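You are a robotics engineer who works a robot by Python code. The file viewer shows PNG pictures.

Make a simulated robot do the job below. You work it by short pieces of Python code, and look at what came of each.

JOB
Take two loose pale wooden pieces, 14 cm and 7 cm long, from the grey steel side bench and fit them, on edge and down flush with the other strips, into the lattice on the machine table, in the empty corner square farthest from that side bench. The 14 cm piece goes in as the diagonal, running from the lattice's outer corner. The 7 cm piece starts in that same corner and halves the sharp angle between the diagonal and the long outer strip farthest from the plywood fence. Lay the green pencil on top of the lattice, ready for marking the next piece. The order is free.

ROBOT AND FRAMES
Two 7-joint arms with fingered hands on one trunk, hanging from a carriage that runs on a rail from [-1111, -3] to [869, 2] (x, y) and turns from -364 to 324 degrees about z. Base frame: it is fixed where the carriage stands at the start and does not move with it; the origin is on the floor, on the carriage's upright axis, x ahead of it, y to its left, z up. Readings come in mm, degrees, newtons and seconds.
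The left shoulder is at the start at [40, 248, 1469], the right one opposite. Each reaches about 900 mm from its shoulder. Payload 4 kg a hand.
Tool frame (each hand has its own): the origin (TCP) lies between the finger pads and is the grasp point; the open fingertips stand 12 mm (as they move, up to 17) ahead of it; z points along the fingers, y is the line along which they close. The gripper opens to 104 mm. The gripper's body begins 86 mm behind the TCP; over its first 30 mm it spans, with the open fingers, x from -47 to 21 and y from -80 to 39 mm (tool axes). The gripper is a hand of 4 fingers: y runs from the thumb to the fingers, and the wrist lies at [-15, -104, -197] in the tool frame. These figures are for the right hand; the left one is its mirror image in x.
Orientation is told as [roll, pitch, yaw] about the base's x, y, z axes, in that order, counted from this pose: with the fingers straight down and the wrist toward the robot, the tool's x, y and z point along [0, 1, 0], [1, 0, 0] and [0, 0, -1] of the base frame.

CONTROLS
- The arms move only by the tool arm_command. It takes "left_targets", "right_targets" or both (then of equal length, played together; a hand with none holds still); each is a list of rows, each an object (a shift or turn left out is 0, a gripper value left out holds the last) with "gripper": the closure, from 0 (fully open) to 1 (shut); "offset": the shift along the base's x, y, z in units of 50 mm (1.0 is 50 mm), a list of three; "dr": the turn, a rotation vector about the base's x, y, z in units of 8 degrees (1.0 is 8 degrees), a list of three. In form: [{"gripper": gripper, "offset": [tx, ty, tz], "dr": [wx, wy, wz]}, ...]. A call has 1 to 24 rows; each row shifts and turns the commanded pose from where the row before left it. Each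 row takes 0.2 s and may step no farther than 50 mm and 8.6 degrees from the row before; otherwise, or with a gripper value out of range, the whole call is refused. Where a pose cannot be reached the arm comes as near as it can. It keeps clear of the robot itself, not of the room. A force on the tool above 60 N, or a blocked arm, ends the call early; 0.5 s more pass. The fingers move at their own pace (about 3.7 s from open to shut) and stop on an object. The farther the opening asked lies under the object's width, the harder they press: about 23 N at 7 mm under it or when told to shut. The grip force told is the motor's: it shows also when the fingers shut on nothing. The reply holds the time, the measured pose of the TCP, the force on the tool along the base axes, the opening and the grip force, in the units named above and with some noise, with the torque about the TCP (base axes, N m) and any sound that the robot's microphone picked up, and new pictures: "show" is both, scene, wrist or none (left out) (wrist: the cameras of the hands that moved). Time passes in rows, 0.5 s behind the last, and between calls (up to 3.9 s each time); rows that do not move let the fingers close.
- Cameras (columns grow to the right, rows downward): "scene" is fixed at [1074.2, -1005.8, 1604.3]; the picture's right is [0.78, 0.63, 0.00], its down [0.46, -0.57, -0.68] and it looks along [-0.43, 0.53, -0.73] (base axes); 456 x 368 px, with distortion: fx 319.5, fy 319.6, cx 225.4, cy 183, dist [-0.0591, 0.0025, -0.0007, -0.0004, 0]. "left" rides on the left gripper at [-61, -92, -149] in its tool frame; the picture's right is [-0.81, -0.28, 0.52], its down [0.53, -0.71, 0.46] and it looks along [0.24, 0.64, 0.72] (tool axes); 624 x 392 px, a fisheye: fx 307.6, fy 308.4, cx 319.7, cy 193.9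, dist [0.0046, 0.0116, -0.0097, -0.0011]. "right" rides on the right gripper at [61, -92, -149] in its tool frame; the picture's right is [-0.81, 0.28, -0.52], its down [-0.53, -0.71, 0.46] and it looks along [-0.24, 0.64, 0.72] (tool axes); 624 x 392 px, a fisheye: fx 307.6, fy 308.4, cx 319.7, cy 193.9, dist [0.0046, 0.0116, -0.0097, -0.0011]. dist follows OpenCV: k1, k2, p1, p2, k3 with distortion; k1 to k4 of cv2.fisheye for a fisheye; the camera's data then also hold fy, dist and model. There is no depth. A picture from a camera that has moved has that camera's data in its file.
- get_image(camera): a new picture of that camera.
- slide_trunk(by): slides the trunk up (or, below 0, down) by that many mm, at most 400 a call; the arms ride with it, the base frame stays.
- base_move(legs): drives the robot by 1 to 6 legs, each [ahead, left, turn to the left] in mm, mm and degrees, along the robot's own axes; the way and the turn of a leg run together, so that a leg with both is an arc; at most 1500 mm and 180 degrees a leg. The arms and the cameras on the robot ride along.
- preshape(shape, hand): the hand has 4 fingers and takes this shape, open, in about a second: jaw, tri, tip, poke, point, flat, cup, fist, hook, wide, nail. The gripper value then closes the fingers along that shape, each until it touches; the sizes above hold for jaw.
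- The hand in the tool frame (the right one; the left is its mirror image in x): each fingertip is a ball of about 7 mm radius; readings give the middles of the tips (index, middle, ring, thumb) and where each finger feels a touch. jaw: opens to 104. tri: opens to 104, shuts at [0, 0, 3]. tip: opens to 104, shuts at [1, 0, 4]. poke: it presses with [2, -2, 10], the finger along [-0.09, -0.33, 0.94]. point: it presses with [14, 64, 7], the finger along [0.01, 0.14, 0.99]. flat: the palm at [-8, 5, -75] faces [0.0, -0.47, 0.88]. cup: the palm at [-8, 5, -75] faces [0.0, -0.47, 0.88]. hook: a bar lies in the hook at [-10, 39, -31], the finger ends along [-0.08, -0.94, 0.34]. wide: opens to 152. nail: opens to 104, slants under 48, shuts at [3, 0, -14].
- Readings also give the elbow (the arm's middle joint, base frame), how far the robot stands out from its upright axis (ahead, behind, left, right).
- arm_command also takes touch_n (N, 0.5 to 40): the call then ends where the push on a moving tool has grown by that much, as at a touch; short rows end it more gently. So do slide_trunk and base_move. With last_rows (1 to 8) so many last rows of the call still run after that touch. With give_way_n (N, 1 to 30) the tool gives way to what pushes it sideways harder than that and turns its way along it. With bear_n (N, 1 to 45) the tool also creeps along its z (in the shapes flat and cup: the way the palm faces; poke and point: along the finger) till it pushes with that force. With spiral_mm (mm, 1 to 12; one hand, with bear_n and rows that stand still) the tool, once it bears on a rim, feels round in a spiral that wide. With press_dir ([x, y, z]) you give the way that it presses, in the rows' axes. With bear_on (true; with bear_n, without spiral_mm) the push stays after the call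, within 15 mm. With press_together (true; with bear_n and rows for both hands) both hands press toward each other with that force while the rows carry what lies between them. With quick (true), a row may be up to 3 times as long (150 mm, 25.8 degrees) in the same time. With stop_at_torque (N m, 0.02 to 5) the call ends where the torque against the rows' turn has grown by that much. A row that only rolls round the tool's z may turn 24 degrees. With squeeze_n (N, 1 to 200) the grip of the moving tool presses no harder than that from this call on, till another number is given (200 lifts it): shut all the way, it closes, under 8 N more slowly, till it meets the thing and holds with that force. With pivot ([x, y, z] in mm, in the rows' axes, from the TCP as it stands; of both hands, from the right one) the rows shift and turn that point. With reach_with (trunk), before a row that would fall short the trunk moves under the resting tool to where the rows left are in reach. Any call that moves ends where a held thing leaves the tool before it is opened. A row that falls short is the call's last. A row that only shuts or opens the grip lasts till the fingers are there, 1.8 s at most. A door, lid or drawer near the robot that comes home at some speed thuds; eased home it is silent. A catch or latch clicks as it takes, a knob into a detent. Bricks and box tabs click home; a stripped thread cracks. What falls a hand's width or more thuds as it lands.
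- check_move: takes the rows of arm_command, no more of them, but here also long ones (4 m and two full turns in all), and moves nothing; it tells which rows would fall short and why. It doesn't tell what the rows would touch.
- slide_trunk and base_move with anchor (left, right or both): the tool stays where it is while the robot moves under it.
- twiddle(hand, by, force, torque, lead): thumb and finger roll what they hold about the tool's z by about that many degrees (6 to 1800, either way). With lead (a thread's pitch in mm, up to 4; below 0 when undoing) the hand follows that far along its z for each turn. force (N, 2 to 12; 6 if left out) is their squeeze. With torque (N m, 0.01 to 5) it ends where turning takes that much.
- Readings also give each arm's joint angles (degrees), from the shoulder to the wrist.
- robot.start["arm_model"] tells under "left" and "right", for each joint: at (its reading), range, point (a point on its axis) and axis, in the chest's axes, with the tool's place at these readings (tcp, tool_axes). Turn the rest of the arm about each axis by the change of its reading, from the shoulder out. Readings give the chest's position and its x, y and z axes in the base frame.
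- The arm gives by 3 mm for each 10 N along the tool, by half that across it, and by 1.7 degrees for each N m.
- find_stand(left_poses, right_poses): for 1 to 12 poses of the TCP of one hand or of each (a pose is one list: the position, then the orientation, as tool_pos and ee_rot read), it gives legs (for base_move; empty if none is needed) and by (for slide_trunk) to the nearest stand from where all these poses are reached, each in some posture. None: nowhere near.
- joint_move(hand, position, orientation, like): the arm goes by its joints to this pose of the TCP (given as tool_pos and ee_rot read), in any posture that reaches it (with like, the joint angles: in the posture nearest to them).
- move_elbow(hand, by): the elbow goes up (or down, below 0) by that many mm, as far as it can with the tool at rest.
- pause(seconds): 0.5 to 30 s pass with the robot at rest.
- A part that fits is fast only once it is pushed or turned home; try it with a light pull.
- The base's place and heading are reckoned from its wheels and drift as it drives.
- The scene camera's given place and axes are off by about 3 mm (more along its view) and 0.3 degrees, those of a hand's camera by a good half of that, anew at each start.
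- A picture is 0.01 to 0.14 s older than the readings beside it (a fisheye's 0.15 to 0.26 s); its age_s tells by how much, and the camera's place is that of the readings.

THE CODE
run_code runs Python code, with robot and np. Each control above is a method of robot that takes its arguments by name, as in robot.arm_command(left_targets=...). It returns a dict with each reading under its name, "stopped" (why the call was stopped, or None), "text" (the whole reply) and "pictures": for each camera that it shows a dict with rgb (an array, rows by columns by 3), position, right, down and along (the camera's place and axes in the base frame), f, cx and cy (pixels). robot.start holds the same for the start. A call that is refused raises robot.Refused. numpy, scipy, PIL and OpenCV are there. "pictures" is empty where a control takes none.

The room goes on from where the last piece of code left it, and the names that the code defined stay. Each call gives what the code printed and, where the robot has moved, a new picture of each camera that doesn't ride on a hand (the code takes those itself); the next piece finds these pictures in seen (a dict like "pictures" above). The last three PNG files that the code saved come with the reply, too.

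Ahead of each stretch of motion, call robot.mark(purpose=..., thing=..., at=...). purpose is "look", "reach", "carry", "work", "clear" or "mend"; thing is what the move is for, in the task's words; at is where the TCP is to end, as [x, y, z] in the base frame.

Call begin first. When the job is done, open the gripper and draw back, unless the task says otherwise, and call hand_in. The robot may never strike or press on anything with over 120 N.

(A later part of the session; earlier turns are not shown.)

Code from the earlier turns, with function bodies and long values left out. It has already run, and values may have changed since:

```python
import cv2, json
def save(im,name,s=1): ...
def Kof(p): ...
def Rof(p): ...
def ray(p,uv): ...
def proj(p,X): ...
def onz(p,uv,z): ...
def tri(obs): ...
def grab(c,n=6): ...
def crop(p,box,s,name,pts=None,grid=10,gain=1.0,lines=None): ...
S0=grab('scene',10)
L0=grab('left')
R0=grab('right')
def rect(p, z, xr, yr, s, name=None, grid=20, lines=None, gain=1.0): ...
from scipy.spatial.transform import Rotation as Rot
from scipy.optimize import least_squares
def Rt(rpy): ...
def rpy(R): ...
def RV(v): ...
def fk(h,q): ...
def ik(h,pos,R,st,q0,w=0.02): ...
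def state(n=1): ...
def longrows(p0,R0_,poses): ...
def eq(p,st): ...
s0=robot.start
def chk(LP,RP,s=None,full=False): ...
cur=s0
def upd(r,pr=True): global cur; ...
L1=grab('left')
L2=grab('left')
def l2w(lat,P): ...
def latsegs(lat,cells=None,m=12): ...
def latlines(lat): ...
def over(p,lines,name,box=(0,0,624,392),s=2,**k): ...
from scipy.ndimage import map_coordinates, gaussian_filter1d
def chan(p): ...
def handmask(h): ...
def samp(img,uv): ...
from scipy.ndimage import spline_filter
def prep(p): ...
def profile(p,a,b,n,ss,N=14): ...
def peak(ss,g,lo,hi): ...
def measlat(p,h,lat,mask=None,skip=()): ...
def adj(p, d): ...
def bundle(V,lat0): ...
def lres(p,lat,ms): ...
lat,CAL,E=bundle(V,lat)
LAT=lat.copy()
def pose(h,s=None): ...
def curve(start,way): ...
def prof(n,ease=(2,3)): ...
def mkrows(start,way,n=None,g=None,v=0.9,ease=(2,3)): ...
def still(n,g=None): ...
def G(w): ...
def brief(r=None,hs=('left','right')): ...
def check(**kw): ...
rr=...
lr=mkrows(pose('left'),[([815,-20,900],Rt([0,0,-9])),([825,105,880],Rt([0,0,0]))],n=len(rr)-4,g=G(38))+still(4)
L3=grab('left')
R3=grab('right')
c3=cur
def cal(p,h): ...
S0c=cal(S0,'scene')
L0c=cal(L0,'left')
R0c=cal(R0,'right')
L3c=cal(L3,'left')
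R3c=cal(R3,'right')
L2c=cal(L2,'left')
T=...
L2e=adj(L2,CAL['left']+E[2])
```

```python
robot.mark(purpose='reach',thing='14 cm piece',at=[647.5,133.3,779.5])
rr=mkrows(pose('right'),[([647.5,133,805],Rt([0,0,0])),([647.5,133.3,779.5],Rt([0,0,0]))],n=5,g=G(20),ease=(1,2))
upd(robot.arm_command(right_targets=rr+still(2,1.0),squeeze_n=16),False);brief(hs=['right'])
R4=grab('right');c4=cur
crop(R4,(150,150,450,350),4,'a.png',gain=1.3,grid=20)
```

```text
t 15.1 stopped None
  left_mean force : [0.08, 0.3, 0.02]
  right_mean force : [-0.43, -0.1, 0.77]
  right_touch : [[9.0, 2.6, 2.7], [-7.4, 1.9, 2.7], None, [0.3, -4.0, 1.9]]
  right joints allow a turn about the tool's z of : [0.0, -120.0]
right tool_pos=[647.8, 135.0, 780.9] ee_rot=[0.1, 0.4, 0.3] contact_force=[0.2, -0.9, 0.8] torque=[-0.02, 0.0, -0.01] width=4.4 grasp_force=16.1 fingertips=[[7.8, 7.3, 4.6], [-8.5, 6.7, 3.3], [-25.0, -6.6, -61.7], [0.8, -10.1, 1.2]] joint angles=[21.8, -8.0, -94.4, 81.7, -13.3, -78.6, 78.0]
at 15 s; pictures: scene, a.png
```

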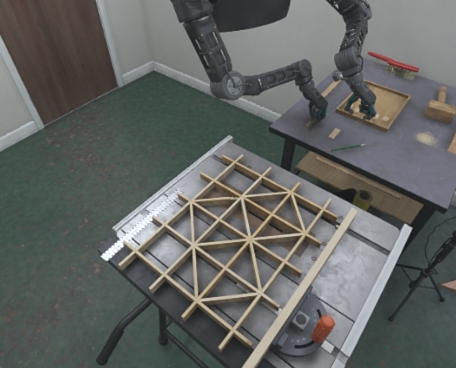

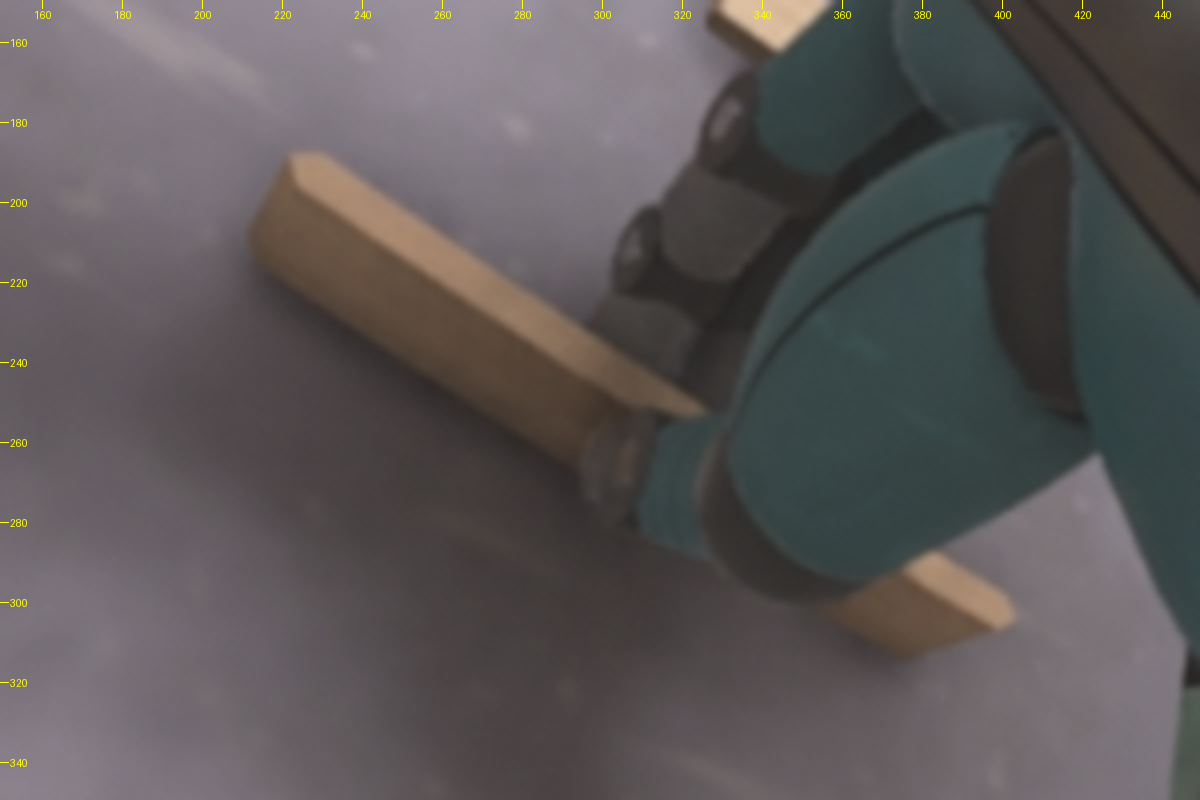

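```python
def prep3(p):
    if 'sp3' not in p: p['sp3']=[spline_filter(p['rgb'][...,i].astype(float)) for i in range(3)]
    return p['sp3']
def toolcam(p,s,h):
    t,R=pose(h,s);q=dict(p);q['position']=R.T@(p['position']-t)
    for k in('right','down','along'): q[k]=R.T@p[k]
    return q
with np.printoptions(precision=4):
    for p,s in((R3,c3),(R4,c4),(R0,s0)):
        q=toolcam(p,s,'right');print(q['position'],Rof(q).ravel())
def meancam(L,h):
    qs=[toolcam(p,s,h) for p,s in L];q={k:v for k,v in qs[0].items() if k not in('rgb','sp','sp3')}
    for k in('position','right','down','along'): q[k]=np.mean([a[k] for a in qs],0)
    return adj(q,np.zeros(6))
TC={'right':meancam([(R3,c3),(R4,c4),(R0,s0)],'right'),'left':meancam([(L3,c3),(L0,s0)],'left')}
def tc(p,h):
    q=adj(TC[h],CAL[h]);q['rgb']=p['rgb'];return q
def edgept(p,A,B,rng=3.0,sign=0,N=7):
    # strongest colour edge near the image of the short segment A-B
    uv=proj(p,np.linspace(A,B,N));d=uv[-1]-uv[0];d/=np.linalg.norm(d);n=np.array([-d[1],d[0]])
    ss=np.arange(-rng-3,rng+3.01,0.1);Q=(uv[:,None,:]+ss[None,:,None]*n).reshape(-1,2)
    g=np.array([gaussian_filter1d(samp(c,Q).reshape(N,-1).mean(0),2,order=1)*10 for c in prep3(p)])
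    lum=g.mean(0);chrom=(g[0]-g[2])
    m=np.sqrt(lum**2+2*chrom**2);e=peak(ss,m,-rng,rng)
    if e is None: return None
    return uv[N//2]+n*e,np.interp(e,ss,m)
def inpoly(polys,uv): return any(cv2.pointPolygonTest(np.array(P,np.float32),(float(uv[0]),float(uv[1])),False)>=0 for P in polys)
def measure(p,edges,occl=(),rng=3.0,step=6,thr=2.0,trim=1.2):
    ms=[];H,W=p['rgb'].shape[:2]
    for i,(A,B) in enumerate(edges):
        uv=proj(p,[A,B]);l=np.linalg.norm(uv[1]-uv[0])
        if l<2*trim+0.5: continue
        f0=trim/l;n=max(1,int((l-2*trim)/step));fs=np.linspace(f0,1-f0,n+1)
        for a,b in zip(fs[:-1],fs[1:]):
            a3=A+(B-A)*a;b3=A+(B-A)*b;u=proj(p,[a3,b3])
            if u.min()<4 or u[:,0].max()>W-5 or u[:,1].max()>H-3 or inpoly(occl,u[0]) or inpoly(occl,u[1]): continue
            r=edgept(p,a3,b3,rng)
            if r is not None and r[1]>thr: ms.append((i,r[0],r[1]))
    return ms
def eres(p,edges,ms):
    if not ms: return np.zeros(0)
    E_=np.array(edges)[[m[0] for m in ms]];d=ray(p,[m[1] for m in ms])
    N=np.cross(E_[:,0]-p['position'],E_[:,1]-p['position']);N/=np.linalg.norm(N,axis=1)[:,None]
    return (N*d).sum(1)*p['f']
def prism(poly,h,c,R,cam=None):
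    # poly: CCW outline in local xy; top at local z=0, bottom at local z=+h (tool-like axes). visible edges
    poly=np.array(poly,float);n=len(poly);top=np.c_[poly,np.zeros(n)];bot=top+[0,0,h]
    E_=[(top[i],top[(i+1)%n]) for i in range(n)]+[(bot[i],bot[(i+1)%n]) for i in range(n)]+[(top[i],bot[i]) for i in range(n)]
    E_=np.array(E_)@R.T+c
    if cam is None: return E_
    cl=R.T@(cam-c);d=np.roll(poly,-1,0)-poly;nr=np.c_[d[:,1],-d[:,0]];nr/=np.linalg.norm(nr,axis=1)[:,None]
    vis=((cl[:2]-poly)*nr).sum(1)>0
    idx=[i for i in range(n) if cl[2]<0 or vis[i]]+[n+i for i in range(n) if vis[i] or cl[2]>h]+[2*n+i for i in range(n) if vis[i]!=vis[i-1]]
    return idx
def hexa(L,t): return [(L/2,0),(L/2-t/2,t/2),(-L/2+t/2,t/2),(-L/2,0),(-L/2+t/2,-t/2),(L/2-t/2,-t/2)]
def dedges(x,cam=None): return prism(hexa(x[6],x[7]),x[8],x[:3],RV(x[3:6]),cam)
def fitobj(views,fn,x0,sig,its=(5,3,2,1.5),pr=True,xi=None,**k):
    x0=np.array(x0,float);sig=np.array(sig,float);x=x0.copy() if xi is None else np.array(xi,float)
    for rng in its:
        M=[]
        for p,oc in views:
            idx=fn(x,p['position']);M.append((p,idx,measure(p,fn(x)[idx],oc,rng,**k)))
        f=lambda x:np.concatenate([eres(p,fn(x)[idx],ms)/0.2 for p,idx,ms in M]+[(x-x0)/sig])
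        s=least_squares(f,x,loss='soft_l1');x=s.x
    if pr:
        with np.printoptions(precision=2): print('fit',x,'\n sd',np.sqrt(np.diag(np.linalg.inv(s.jac.T@s.jac))),[(len(ms),eres(p,fn(x)[idx],ms).std().round(2)) for p,idx,ms in M])
    return x,M
def showfit(M,fn,x,name,box,s,gain=1.3,extra=[]):
    p,idx,ms=M
    crop(p,box,s,name,pts=[m[1] for m in ms],lines=[proj(p,np.linspace(a,b,8)) for a,b in list(fn(x)[idx])+list(extra)],gain=gain,grid=20)
OCC=[[(292,228),(300,200),(330,160),(440,160),(440,262),(388,290),(362,303),(330,305),(290,280),(290,250),(320,246),(303,232)]]
R4t=tc(R4,'right')
t4,Rr4=pose('right',c4);print(Rr4.T@(np.array([647.3,133.3,785])-t4))
xd,M=fitobj([(R4t,OCC)],dedges,[-1,-1,-4.5,0,0,0,139.5,7,24],[5,5,5,5,5,5,0.3,0.3,0.3])
showfit(M[0],dedges,xd,'a.png',(200,175,420,325),6)
```

```text
[  62.7883  -92.2691 -151.3814] [-0.8102  0.2758 -0.5172 -0.5327 -0.7147  0.4532 -0.2446  0.6426  0.726 ]
[  59.943   -93.3274 -148.3477] [-0.8119  0.2731 -0.5159 -0.5306 -0.7139  0.457  -0.2435  0.6447  0.7245]
[  62.3643  -93.6    -151.3914] [-0.8099  0.2749 -0.5181 -0.533  -0.7137  0.4545 -0.2449  0.6443  0.7246]
[-1.7 -0.5 -4.1]
fit [ -2.48  -1.5   -4.74   2.17  -0.3    2.68 139.5    7.    23.99] 
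 sd [0.18 0.29 0.45 0.37 0.32 0.2  0.3  0.07 0.25] [(62, np.float64(0.07))]
at 15 s; pictures: a.png
```

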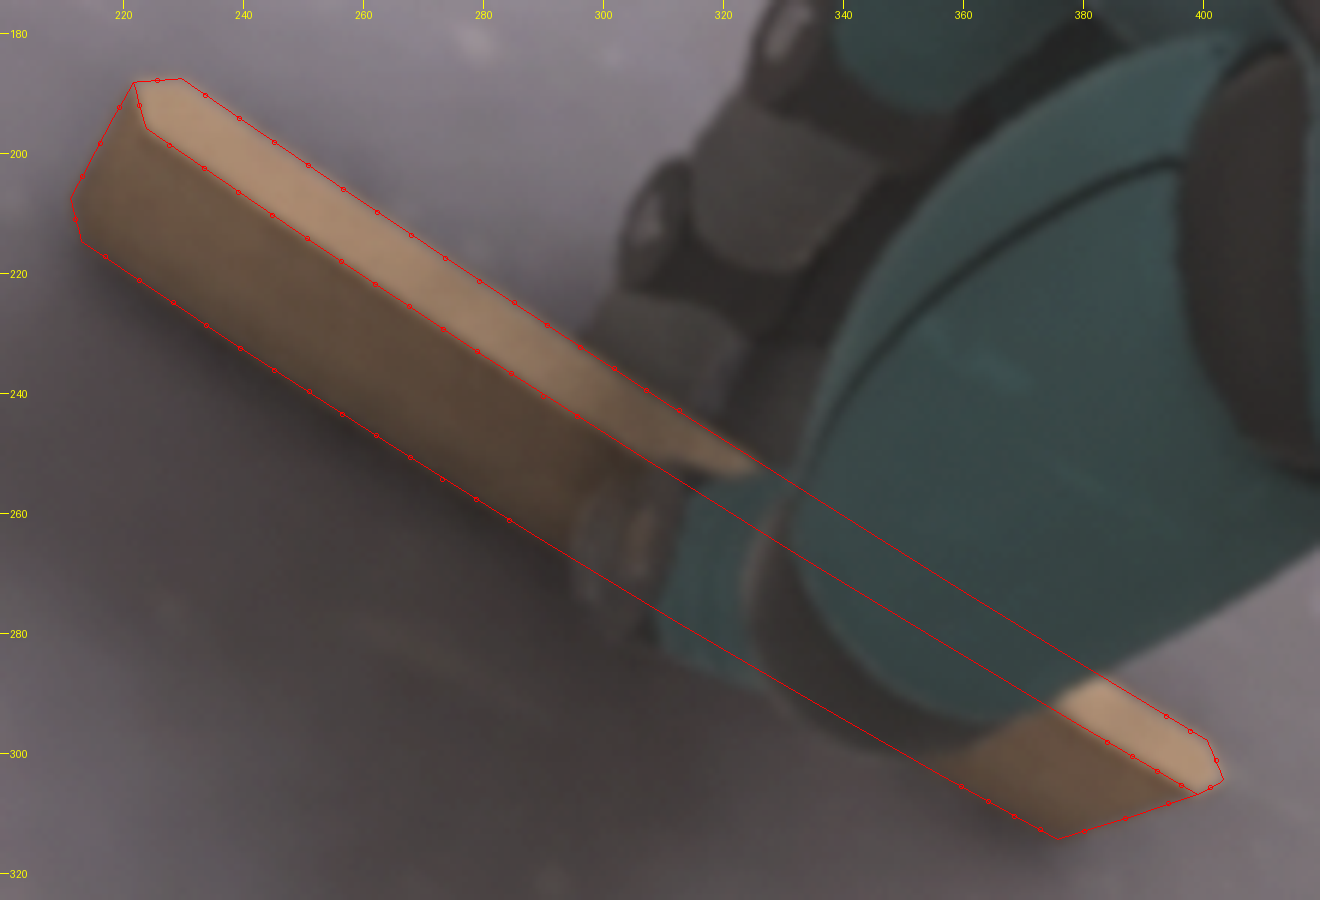

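```python
TC['right']['position']=np.array([61.1,-92.2,-149.3]);TC['left']['position']=np.array([-61.1,-92.2,-149.3])
R4t=tc(R4,'right')
xd,M=fitobj([(R4t,OCC)],dedges,[-1,-1,-4.5,0,0,0,139.5,7,24],[5,5,5,5,5,5,0.3,0.3,0.3])
def tool_for(xp,cw,Rw):
    R=Rw@RV(xp[3:6]).T; return np.array(cw)-R@xp[:3],R
Pp=LAT[4];CEN=l2w(LAT,(Pp/2,Pp/2,0))[0];RD=Rt([0,0,LAT[3]-45])
tp,tR=tool_for(xd,CEN+[0,0,24+14],RD);print(CEN,tp,rpy(tR))
p0,r0=pose('right')
rr=mkrows((p0,r0),[(p0+[0,-2,35],r0),([665,20,895],Rt([0,0,-5])),([690,-220,955],Rt([0,0,-16])),([683,-600,955],Rt([0,0,-35])),(tp,tR)],v=0.95)
n=len(rr);print(n)
lr=still(8)+mkrows(pose('left'),[([775,99,840],Rt([0,0,0])),([757.5,97,785],Rt([0,0,0]))],n=8);lr+=still(n-len(lr))
check(left_targets=lr,right_targets=rr)
```

```text
fit [ -3.07  -0.65  -3.68   2.17  -0.3    2.67 139.49   7.    23.99] 
 sd [0.18 0.29 0.45 0.37 0.32 0.2  0.3  0.07 0.25] [(62, np.float64(0.07))]
[ 670.5 -764.   884.2] [ 673.1 -762.3  918.6] [  0.2  -2.2 -41.6]
24
every row is in reach
at 15 s; pictures: scene
```

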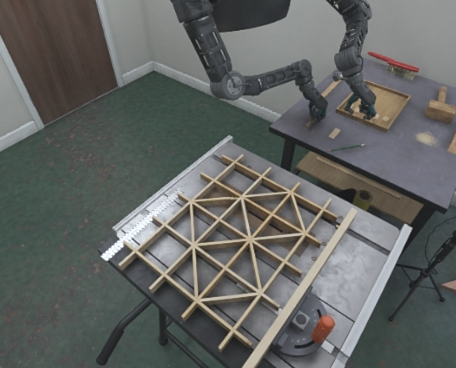

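```python
robot.mark(purpose='carry',thing='14 cm piece',at=[673,-762,881])
upd(robot.arm_command(right_targets=rr),False);brief(hs=['right'])
R5=grab('right');S5=grab('scene');c5=cur
save(R5['rgb'],'a.png',2)
over(cal(R5,'right'),latlines(LAT),'b.png',(150,100,460,392),4)
```

```text
t 20.4 stopped None
  right_touch : [[8.5, 2.0, 3.2], [-7.2, 2.2, 2.6], None, [-0.4, -3.9, 2.3]]
  right joints allow a turn about the tool's z of : [110.0, -70.0]
right tool_pos=[671.5, -762.6, 917.9] ee_rot=[0.3, -2.6, -41.8] contact_force=[0.7, 0.3, -0.3] torque=[-0.02, 0.02, 0.01] width=4.5 grasp_force=16.5 fingertips=[[7.8, 7.3, 4.6], [-8.5, 6.7, 3.3], [-25.4, -4.1, -66.6], [0.8, -10.1, 1.2]] joint angles=[24.4, 69.9, -36.9, 76.9, 53.5, -39.6, 32.9]
at 20 s; pictures: scene, a.png, b.png
```

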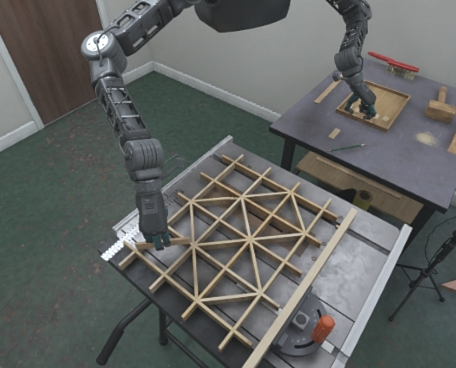

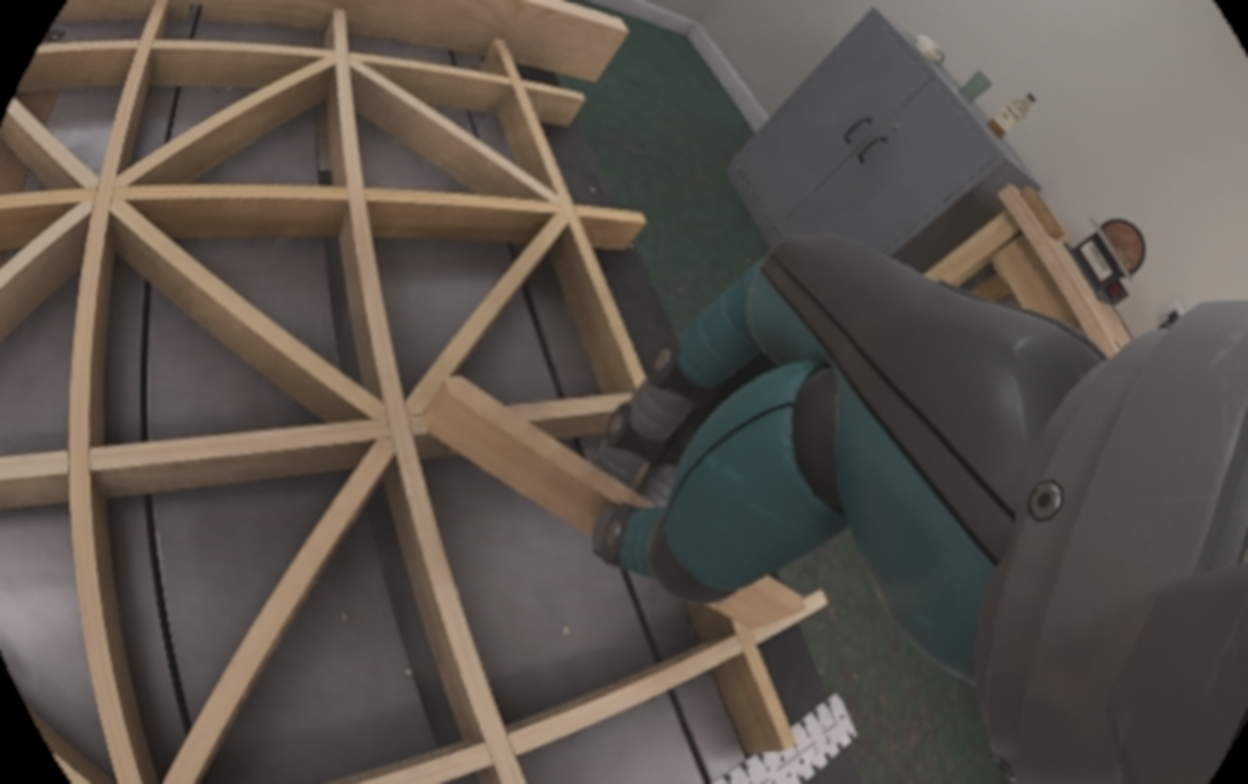

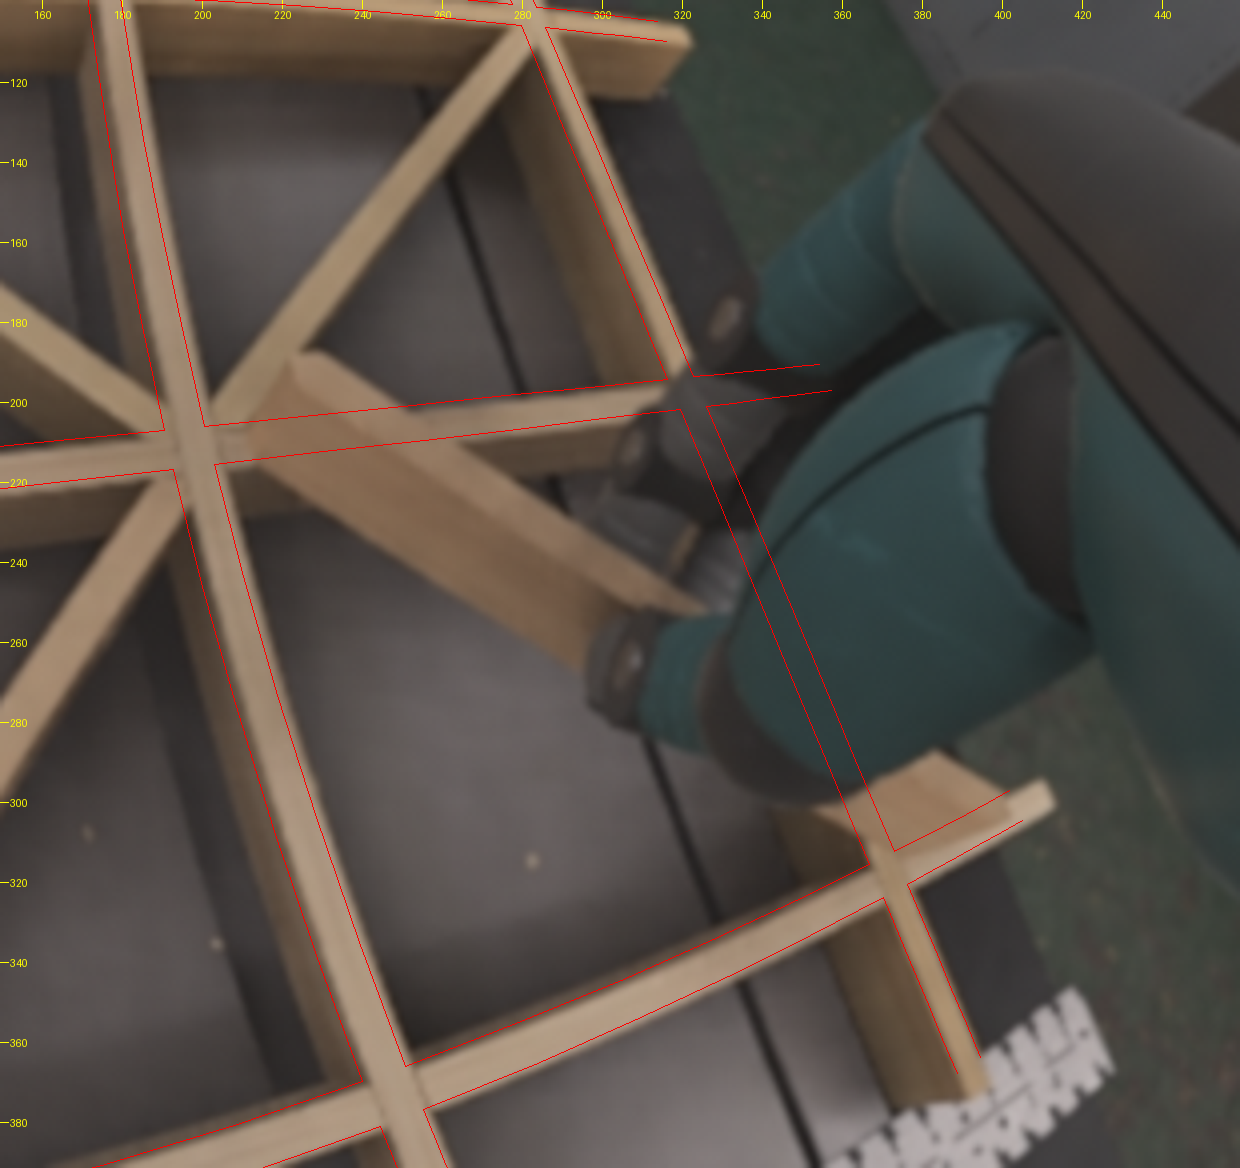

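```python
PITCH=106.1
# square frame: origin at centre of target square on top plane, axes like the wanted piece pose (x along the diagonal, z down)
RSQ=Rt([0,0,-45])
def lat_local(t,h,bottom=False):
    P=PITCH;E_=[]
    for a,b,n,k in latsegs([0,0,0,0,P,t],m=16):
        if k[2]>2 or (k[0]=='y' and k[2]>1): continue
        for s in(-1,1):
            o=s*t/2*np.array(n);E_.append((np.array(a)+o,np.array(b)+o))
    return (np.array(E_)-[P/2,P/2,0])@RSQ
def ledges(x,cam=None):
    E_=lat_local(x[6],24)@RV(x[3:6]).T+x[:3]
    return E_ if cam is None else list(range(len(E_)))
def lat_in_tool(s,h='right'):
    t,R=pose(h,s);return np.r_[R.T@(CEN-t),np.degrees(Rot.from_matrix(R.T@RD).as_rotvec()),7.0]
HANDP=[(290,228),(298,198),(322,168),(380,112),(430,112),(500,140),(624,140),(624,392),(480,392),(480,345),(440,320),(420,270),(388,292),(362,305),(330,305),(290,282)]
def hull(p,E_,m=4):
    uv=proj(p,E_.reshape(-1,3));uv=np.concatenate([uv+[a,b] for a in(-m,m) for b in(-m,m)])
    return cv2.convexHull(uv.astype(np.float32)).reshape(-1,2)
def rel(xp,xl):
    Rl=RV(xl[3:6]);return Rl.T@(xp[:3]-xl[:3]),np.degrees(Rot.from_matrix(Rl.T@RV(xp[3:6])).as_rotvec())
R5t=tc(R5,'right')
xd5,Mp=fitobj([(R5t,OCC)],dedges,xd,[1,1,1,2,2,2,0.01,0.01,0.01],its=(2,1.5,1.5))
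xl5,Ml=fitobj([(R5t,[HANDP,hull(R5t,dedges(xd5))])],ledges,lat_in_tool(c5),[5,5,5,2,2,2,0.3],its=(3,2,1.5),step=10)
with np.printoptions(precision=2): print('pred',lat_in_tool(c5));print(rel(xd5,xl5),rel(xd,xl5))
showfit(Mp[0],dedges,xd5,'a.png',(200,175,420,325),6)
showfit(Ml[0],ledges,xl5,'b.png',(0,0,440,392),3)
```

```text
fit [ -3.06  -0.58  -3.95   3.17   0.25   2.24 139.49   7.    23.99] 
 sd [0.11 0.24 0.36 0.22 0.35 0.23 0.01 0.01 0.01] [(60, np.float64(0.38))]
fit [-3.29 -2.31 34.51  2.15 -0.36  2.84  7.17] 
 sd [0.02 0.03 0.06 0.02 0.03 0.01 0.03] [(230, np.float64(0.15))]
pred [-1.91 -1.31 33.65  2.59 -0.36  2.46  7.  ]
(array([  0.04,   0.28, -38.5 ]), array([ 1.03,  0.58, -0.62])) (array([  0.03,   0.22, -38.22]), array([ 0.02,  0.06, -0.17]))
at 20 s; pictures: a.png, b.png
```

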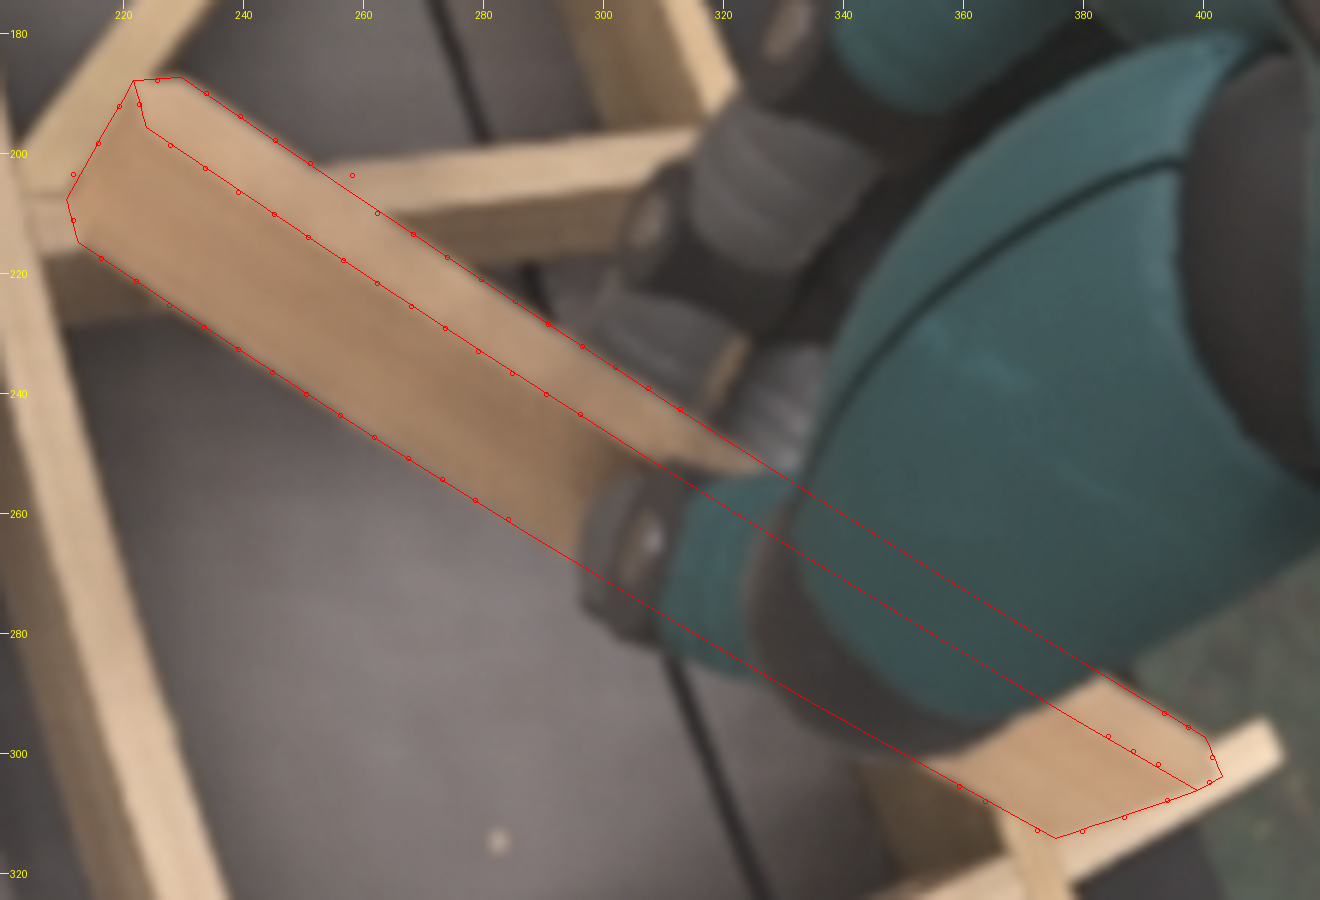

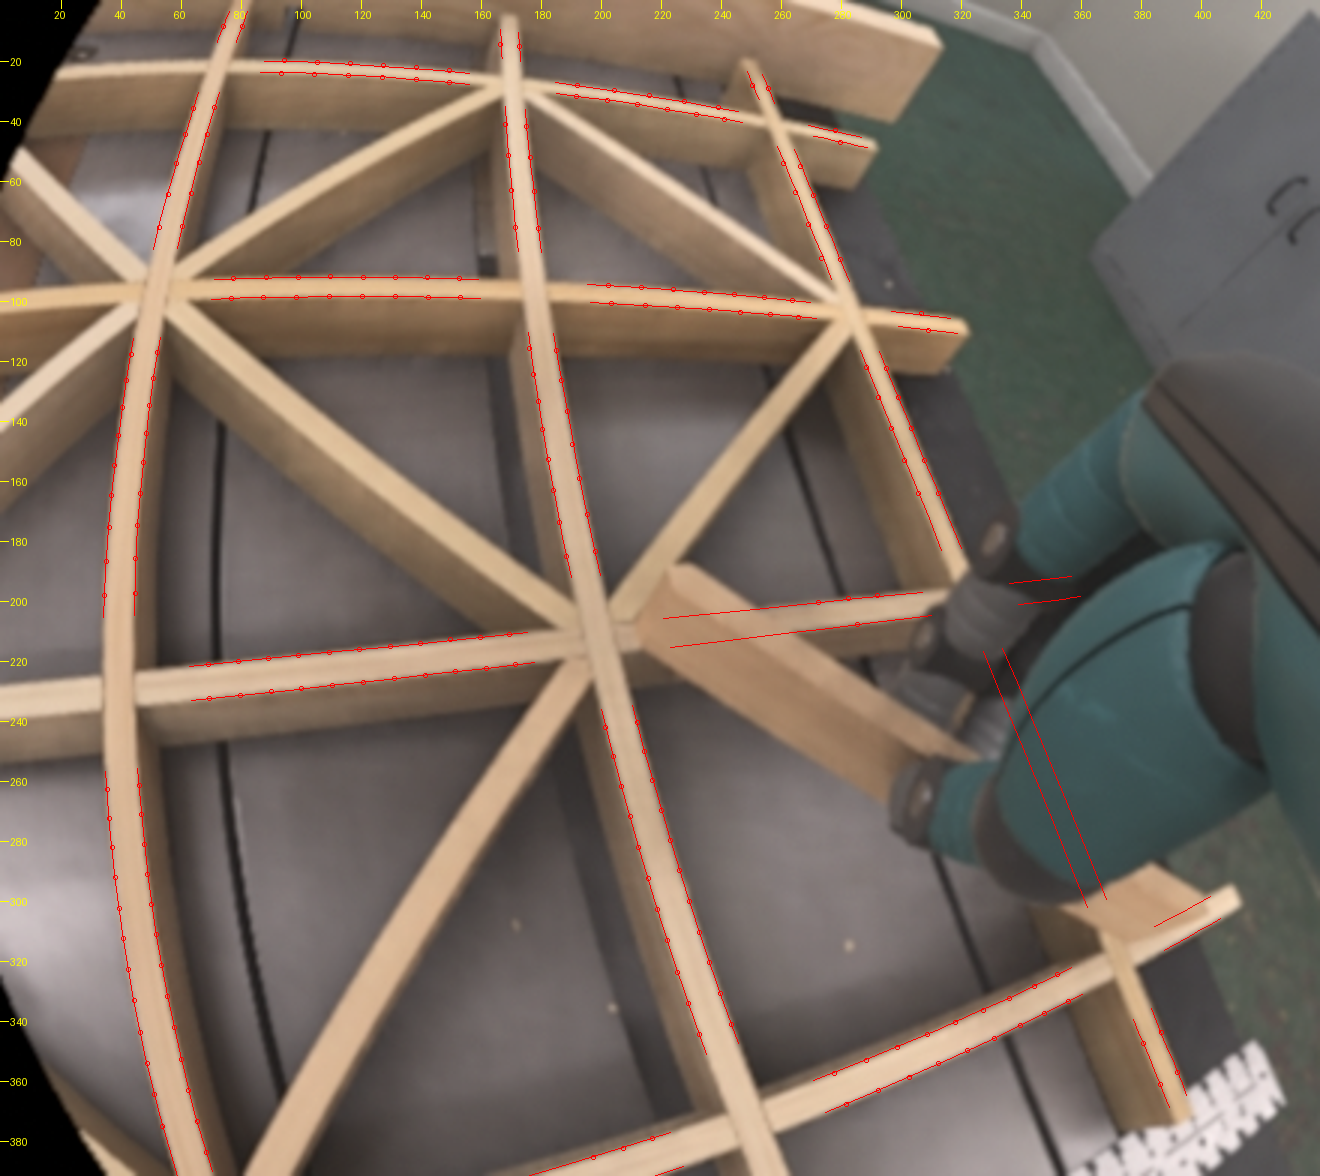

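```python
def byedge(p,fn,x,oc,rng=1.5):
    idx=fn(x,p['position']);E_=fn(x)[idx];ms=measure(p,E_,oc,rng);r=eres(p,E_,ms)
    with np.printoptions(precision=2):
        for i in sorted(set(m[0] for m in ms)): print(idx[i],r[[m[0]==i for m in ms]])
byedge(R4t,dedges,xd,OCC);print();byedge(R5t,dedges,xd,OCC)
```

```text
0 [-0.01]
1 [ 0.03  0.05 -0.03 -0.   -0.02  0.05  0.06  0.09  0.07 -0.15  0.02 -0.01 -0.07 -0.03 -0.14  0.04  0.03]
2 [-0.13]
3 [0.04]
4 [-0.02 -0.01 -0.02 -0.03 -0.15 -0.23 -0.05  0.04  0.05  0.02  0.05  0.01  0.06 -0.01 -0.    0.1  -0.02]
5 [-0.01]
10 [ 0.06 -0.04  0.    0.04 -0.06 -0.1  -0.1   0.07  0.09  0.    0.14 -0.09 -0.07 -0.04  0.05 -0.02  0.19]
11 [-0.12]
12 [-0.01 -0.08  0.  ]
16 [ 0.11 -0.02 -0.05]

0 [-0.04]
1 [-0.33 -0.34 -0.27 -0.38 -2.49  0.19 -0.22 -0.28 -0.27 -0.43 -0.29 -0.32 -0.32 -0.44 -0.36 -0.27 -0.26]
2 [0.37]
4 [ 1.04  0.68  0.42  0.16  0.13  0.03  0.26  0.22  0.22  0.35  0.31  0.28 -0.05  0.18  0.03]
5 [0.03]
10 [-0.23 -0.35 -0.16 -0.03 -0.18 -0.21 -0.32 -0.38 -0.34 -0.4  -0.41 -0.46 -0.4  -0.6  -0.4  -0.43]
11 [-0.43]
12 [0.11 0.28 1.36]
16 [0.63 0.26 0.1 ]
at 20 s; pictures: none, as the robot has not moved
```

```python
xd5,Mp=fitobj([(R5t,OCC)],dedges,xd,[.05,.3,.05,2,.05,.05,0.01,0.01,0.01],its=(1.5,1.2))
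def delta_to(xp,xl,want,wantrot=(0,0,0),h='right'):
    # tool move (base axes) that brings the piece to 'want' in the frame xl
    Rl=RV(xl[3:6]);Rw=Rl@RV(wantrot);cw=xl[:3]+Rl@np.array(want,float)
    dR=Rw@RV(xp[3:6]).T;dt=cw-dR@xp[:3]
    t,R=pose(h);return R@dt,R@np.degrees(Rot.from_matrix(dR).as_rotvec())
def relrows(d,w=(0,0,0),n=3,g=None,ease=(1,1)):
    f=np.diff(prof(n,ease));rows=[{'offset':[float(a) for a in np.array(d)*k/50],'dr':[float(a) for a in np.array(w)*k/8]} for k in f]
    if g is not None:
        for r in rows:r['gripper']=float(g)
    return rows
np.set_printoptions(precision=2)
print(rel(xd5,xl5))
d,w=delta_to(xd5,xl5,[0,0,-26.5]);print(d,w)
upd(robot.arm_command(right_targets=relrows(d,w,3)),False);brief(hs=['right'])
R6=grab('right');c6=cur;R6t=tc(R6,'right')
xd6,Mp=fitobj([(R6t,OCC)],dedges,xd5,[.05,.3,.05,2,.05,.05,0.01,0.01,0.01],its=(1.5,1.2))
xl6,Ml=fitobj([(R6t,[HANDP,hull(R6t,dedges(xd6))])],ledges,lat_in_tool(c6),[5,5,5,2,2,2,0.3],its=(4,2,1.5),step=10)
print(rel(xd6,xl6))
showfit(Mp[0],dedges,xd6,'a.png',(190,170,430,335),6)
```

```text
fit [ -3.01  -0.37  -3.66   3.33  -0.29   2.57 139.49   7.    23.99] 
 sd [0.06 0.05 0.05 0.14 0.05 0.05 0.01 0.01 0.01] [(59, np.float64(0.33))]
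(array([  0.1 ,   0.49, -38.21]), array([ 1.18,  0.04, -0.28]))
[ -0.3    0.15 -11.71] [-0.86 -0.81 -0.28]
t 21.2 stopped None
  right_touch : [[8.5, 3.1, 2.5], [-7.8, 1.4, 2.5], None, [-0.3, -3.1, 2.8]]
  right joints allow a turn about the tool's z of : [110.0, -10.0]
right tool_pos=[670.6, -762.2, 906.2] ee_rot=[0.3, -3.6, -41.7] contact_force=[-0.3, -0.1, -0.3] torque=[-0.02, 0.01, -0.01] width=4.5 grasp_force=16.4 fingertips=[[7.8, 7.3, 4.6], [-8.5, 6.7, 3.3], [-25.4, -4.1, -66.6], [0.8, -10.1, 1.2]] joint angles=[23.2, 69.3, -37.1, 76.6, 51.5, -37.7, 34.5]
fit [ -2.96  -0.41  -3.65   3.28  -0.25   2.57 139.49   7.01  23.99] 
 sd [0.06 0.05 0.05 0.13 0.06 0.04 0.01 0.01 0.01] [(60, np.float64(0.22))]
fit [-3.34 -2.63 24.82  3.19 -0.26  2.73  7.16] 
 sd [0.02 0.03 0.05 0.02 0.02 0.01 0.03] [(237, np.float64(0.15))]
(array([  0.32,   0.6 , -28.55]), array([ 0.08,  0.01, -0.16]))
at 21 s; pictures: scene, a.png
```

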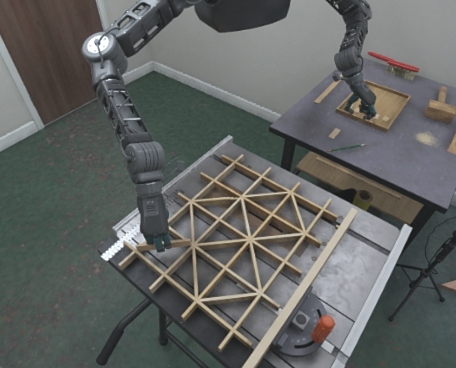

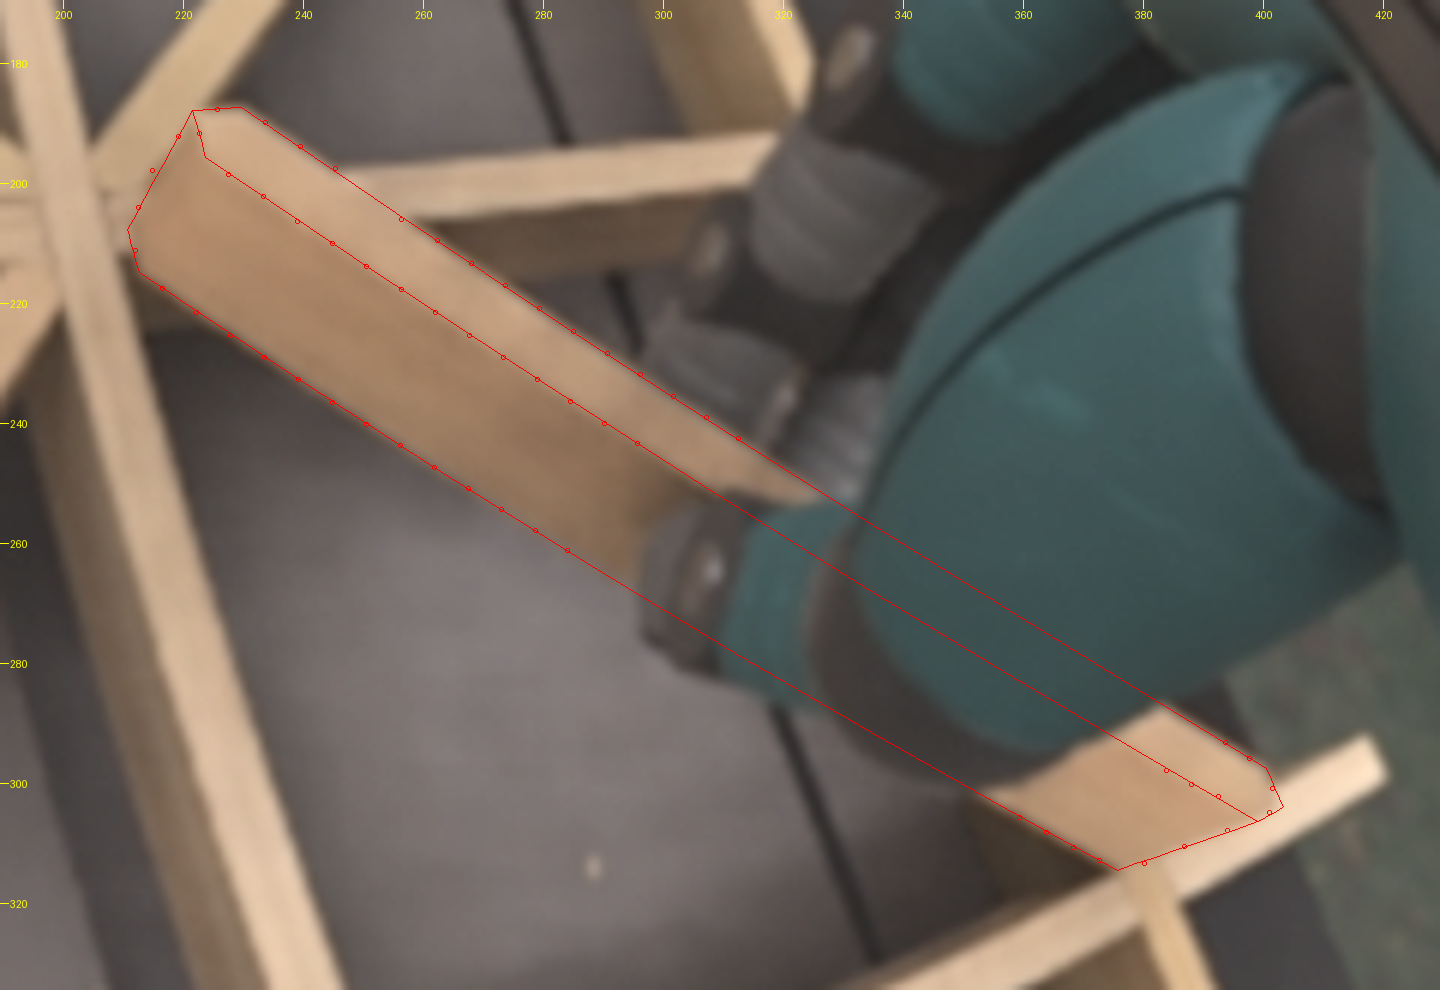

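```python
d,w=delta_to(xd6,xl6,[0,0,-26]);print(d,w)
robot.mark(purpose='carry',thing='14 cm piece',at=[670.5,-762,880])
upd(robot.arm_command(right_targets=relrows(d,w,2)+relrows([0,0,-8],n=4,ease=(0,0)),touch_n=3),False);brief(hs=['right'])
def lookd(x0,free=False):
    global Rn,Rnt,Mp,Ml
    Rn=grab('right');Rnt=tc(Rn,'right')
    x,Mp=fitobj([(Rnt,OCC)],dedges,x0,[.5,.5,.5,2,2,2,0.01,0.01,0.01] if free else [.1,.3,.1,2,.1,.1,0.01,0.01,0.01],its=(2.5,1.5,1.2))
    xl,Ml=fitobj([(Rnt,[HANDP,hull(Rnt,dedges(x))])],ledges,lat_in_tool(cur),[5,5,5,2,2,2,0.3],its=(4,2,1.5),step=10)
    print(rel(x,xl));showfit(Mp[0],dedges,x,'a.png',(190,170,430,335),6);crop(Rn,(190,170,430,335),6,'b.png',gain=1.3,grid=20)
    return x,xl
xd7,xl7=lookd(xd6)
```

```text
[-0.63  0.18 -2.55] [-0.06 -0.05 -0.16]
t 22.8 stopped None
  right_touch : [[8.3, 2.8, 2.4], [-8.5, 2.6, 3.5], None, [-0.1, -4.0, 3.5]]
  right joints allow a turn about the tool's z of : [110.0, -10.0]
right tool_pos=[671.4, -763.0, 896.4] ee_rot=[0.1, -3.5, -42.2] contact_force=[0.0, 0.2, 1.3] torque=[-0.05, 0.04, 0.0] width=3.7 grasp_force=15.7 fingertips=[[7.8, 6.5, 4.3], [-8.5, 6.7, 3.3], [-25.4, -4.1, -66.6], [0.8, -10.1, 1.2]] joint angles=[22.9, 68.3, -37.2, 75.5, 50.1, -37.1, 35.2]
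fit [ -1.92  -1.1   -2.93   3.77   0.14   2.6  139.49   7.01  23.99] 
 sd [0.12 0.27 0.41 0.56 0.22 0.1  0.01 0.01 0.01] [(18, np.float64(0.74))]
fit [-2.68 -1.47 12.86  3.37 -0.21  2.27  7.16] 
 sd [0.02 0.03 0.05 0.02 0.02 0.01 0.02] [(241, np.float64(0.16))]
(array([  0.7 ,  -0.59, -15.79]), array([0.41, 0.35, 0.32]))
at 23 s; pictures: scene, a.png, b.png
```

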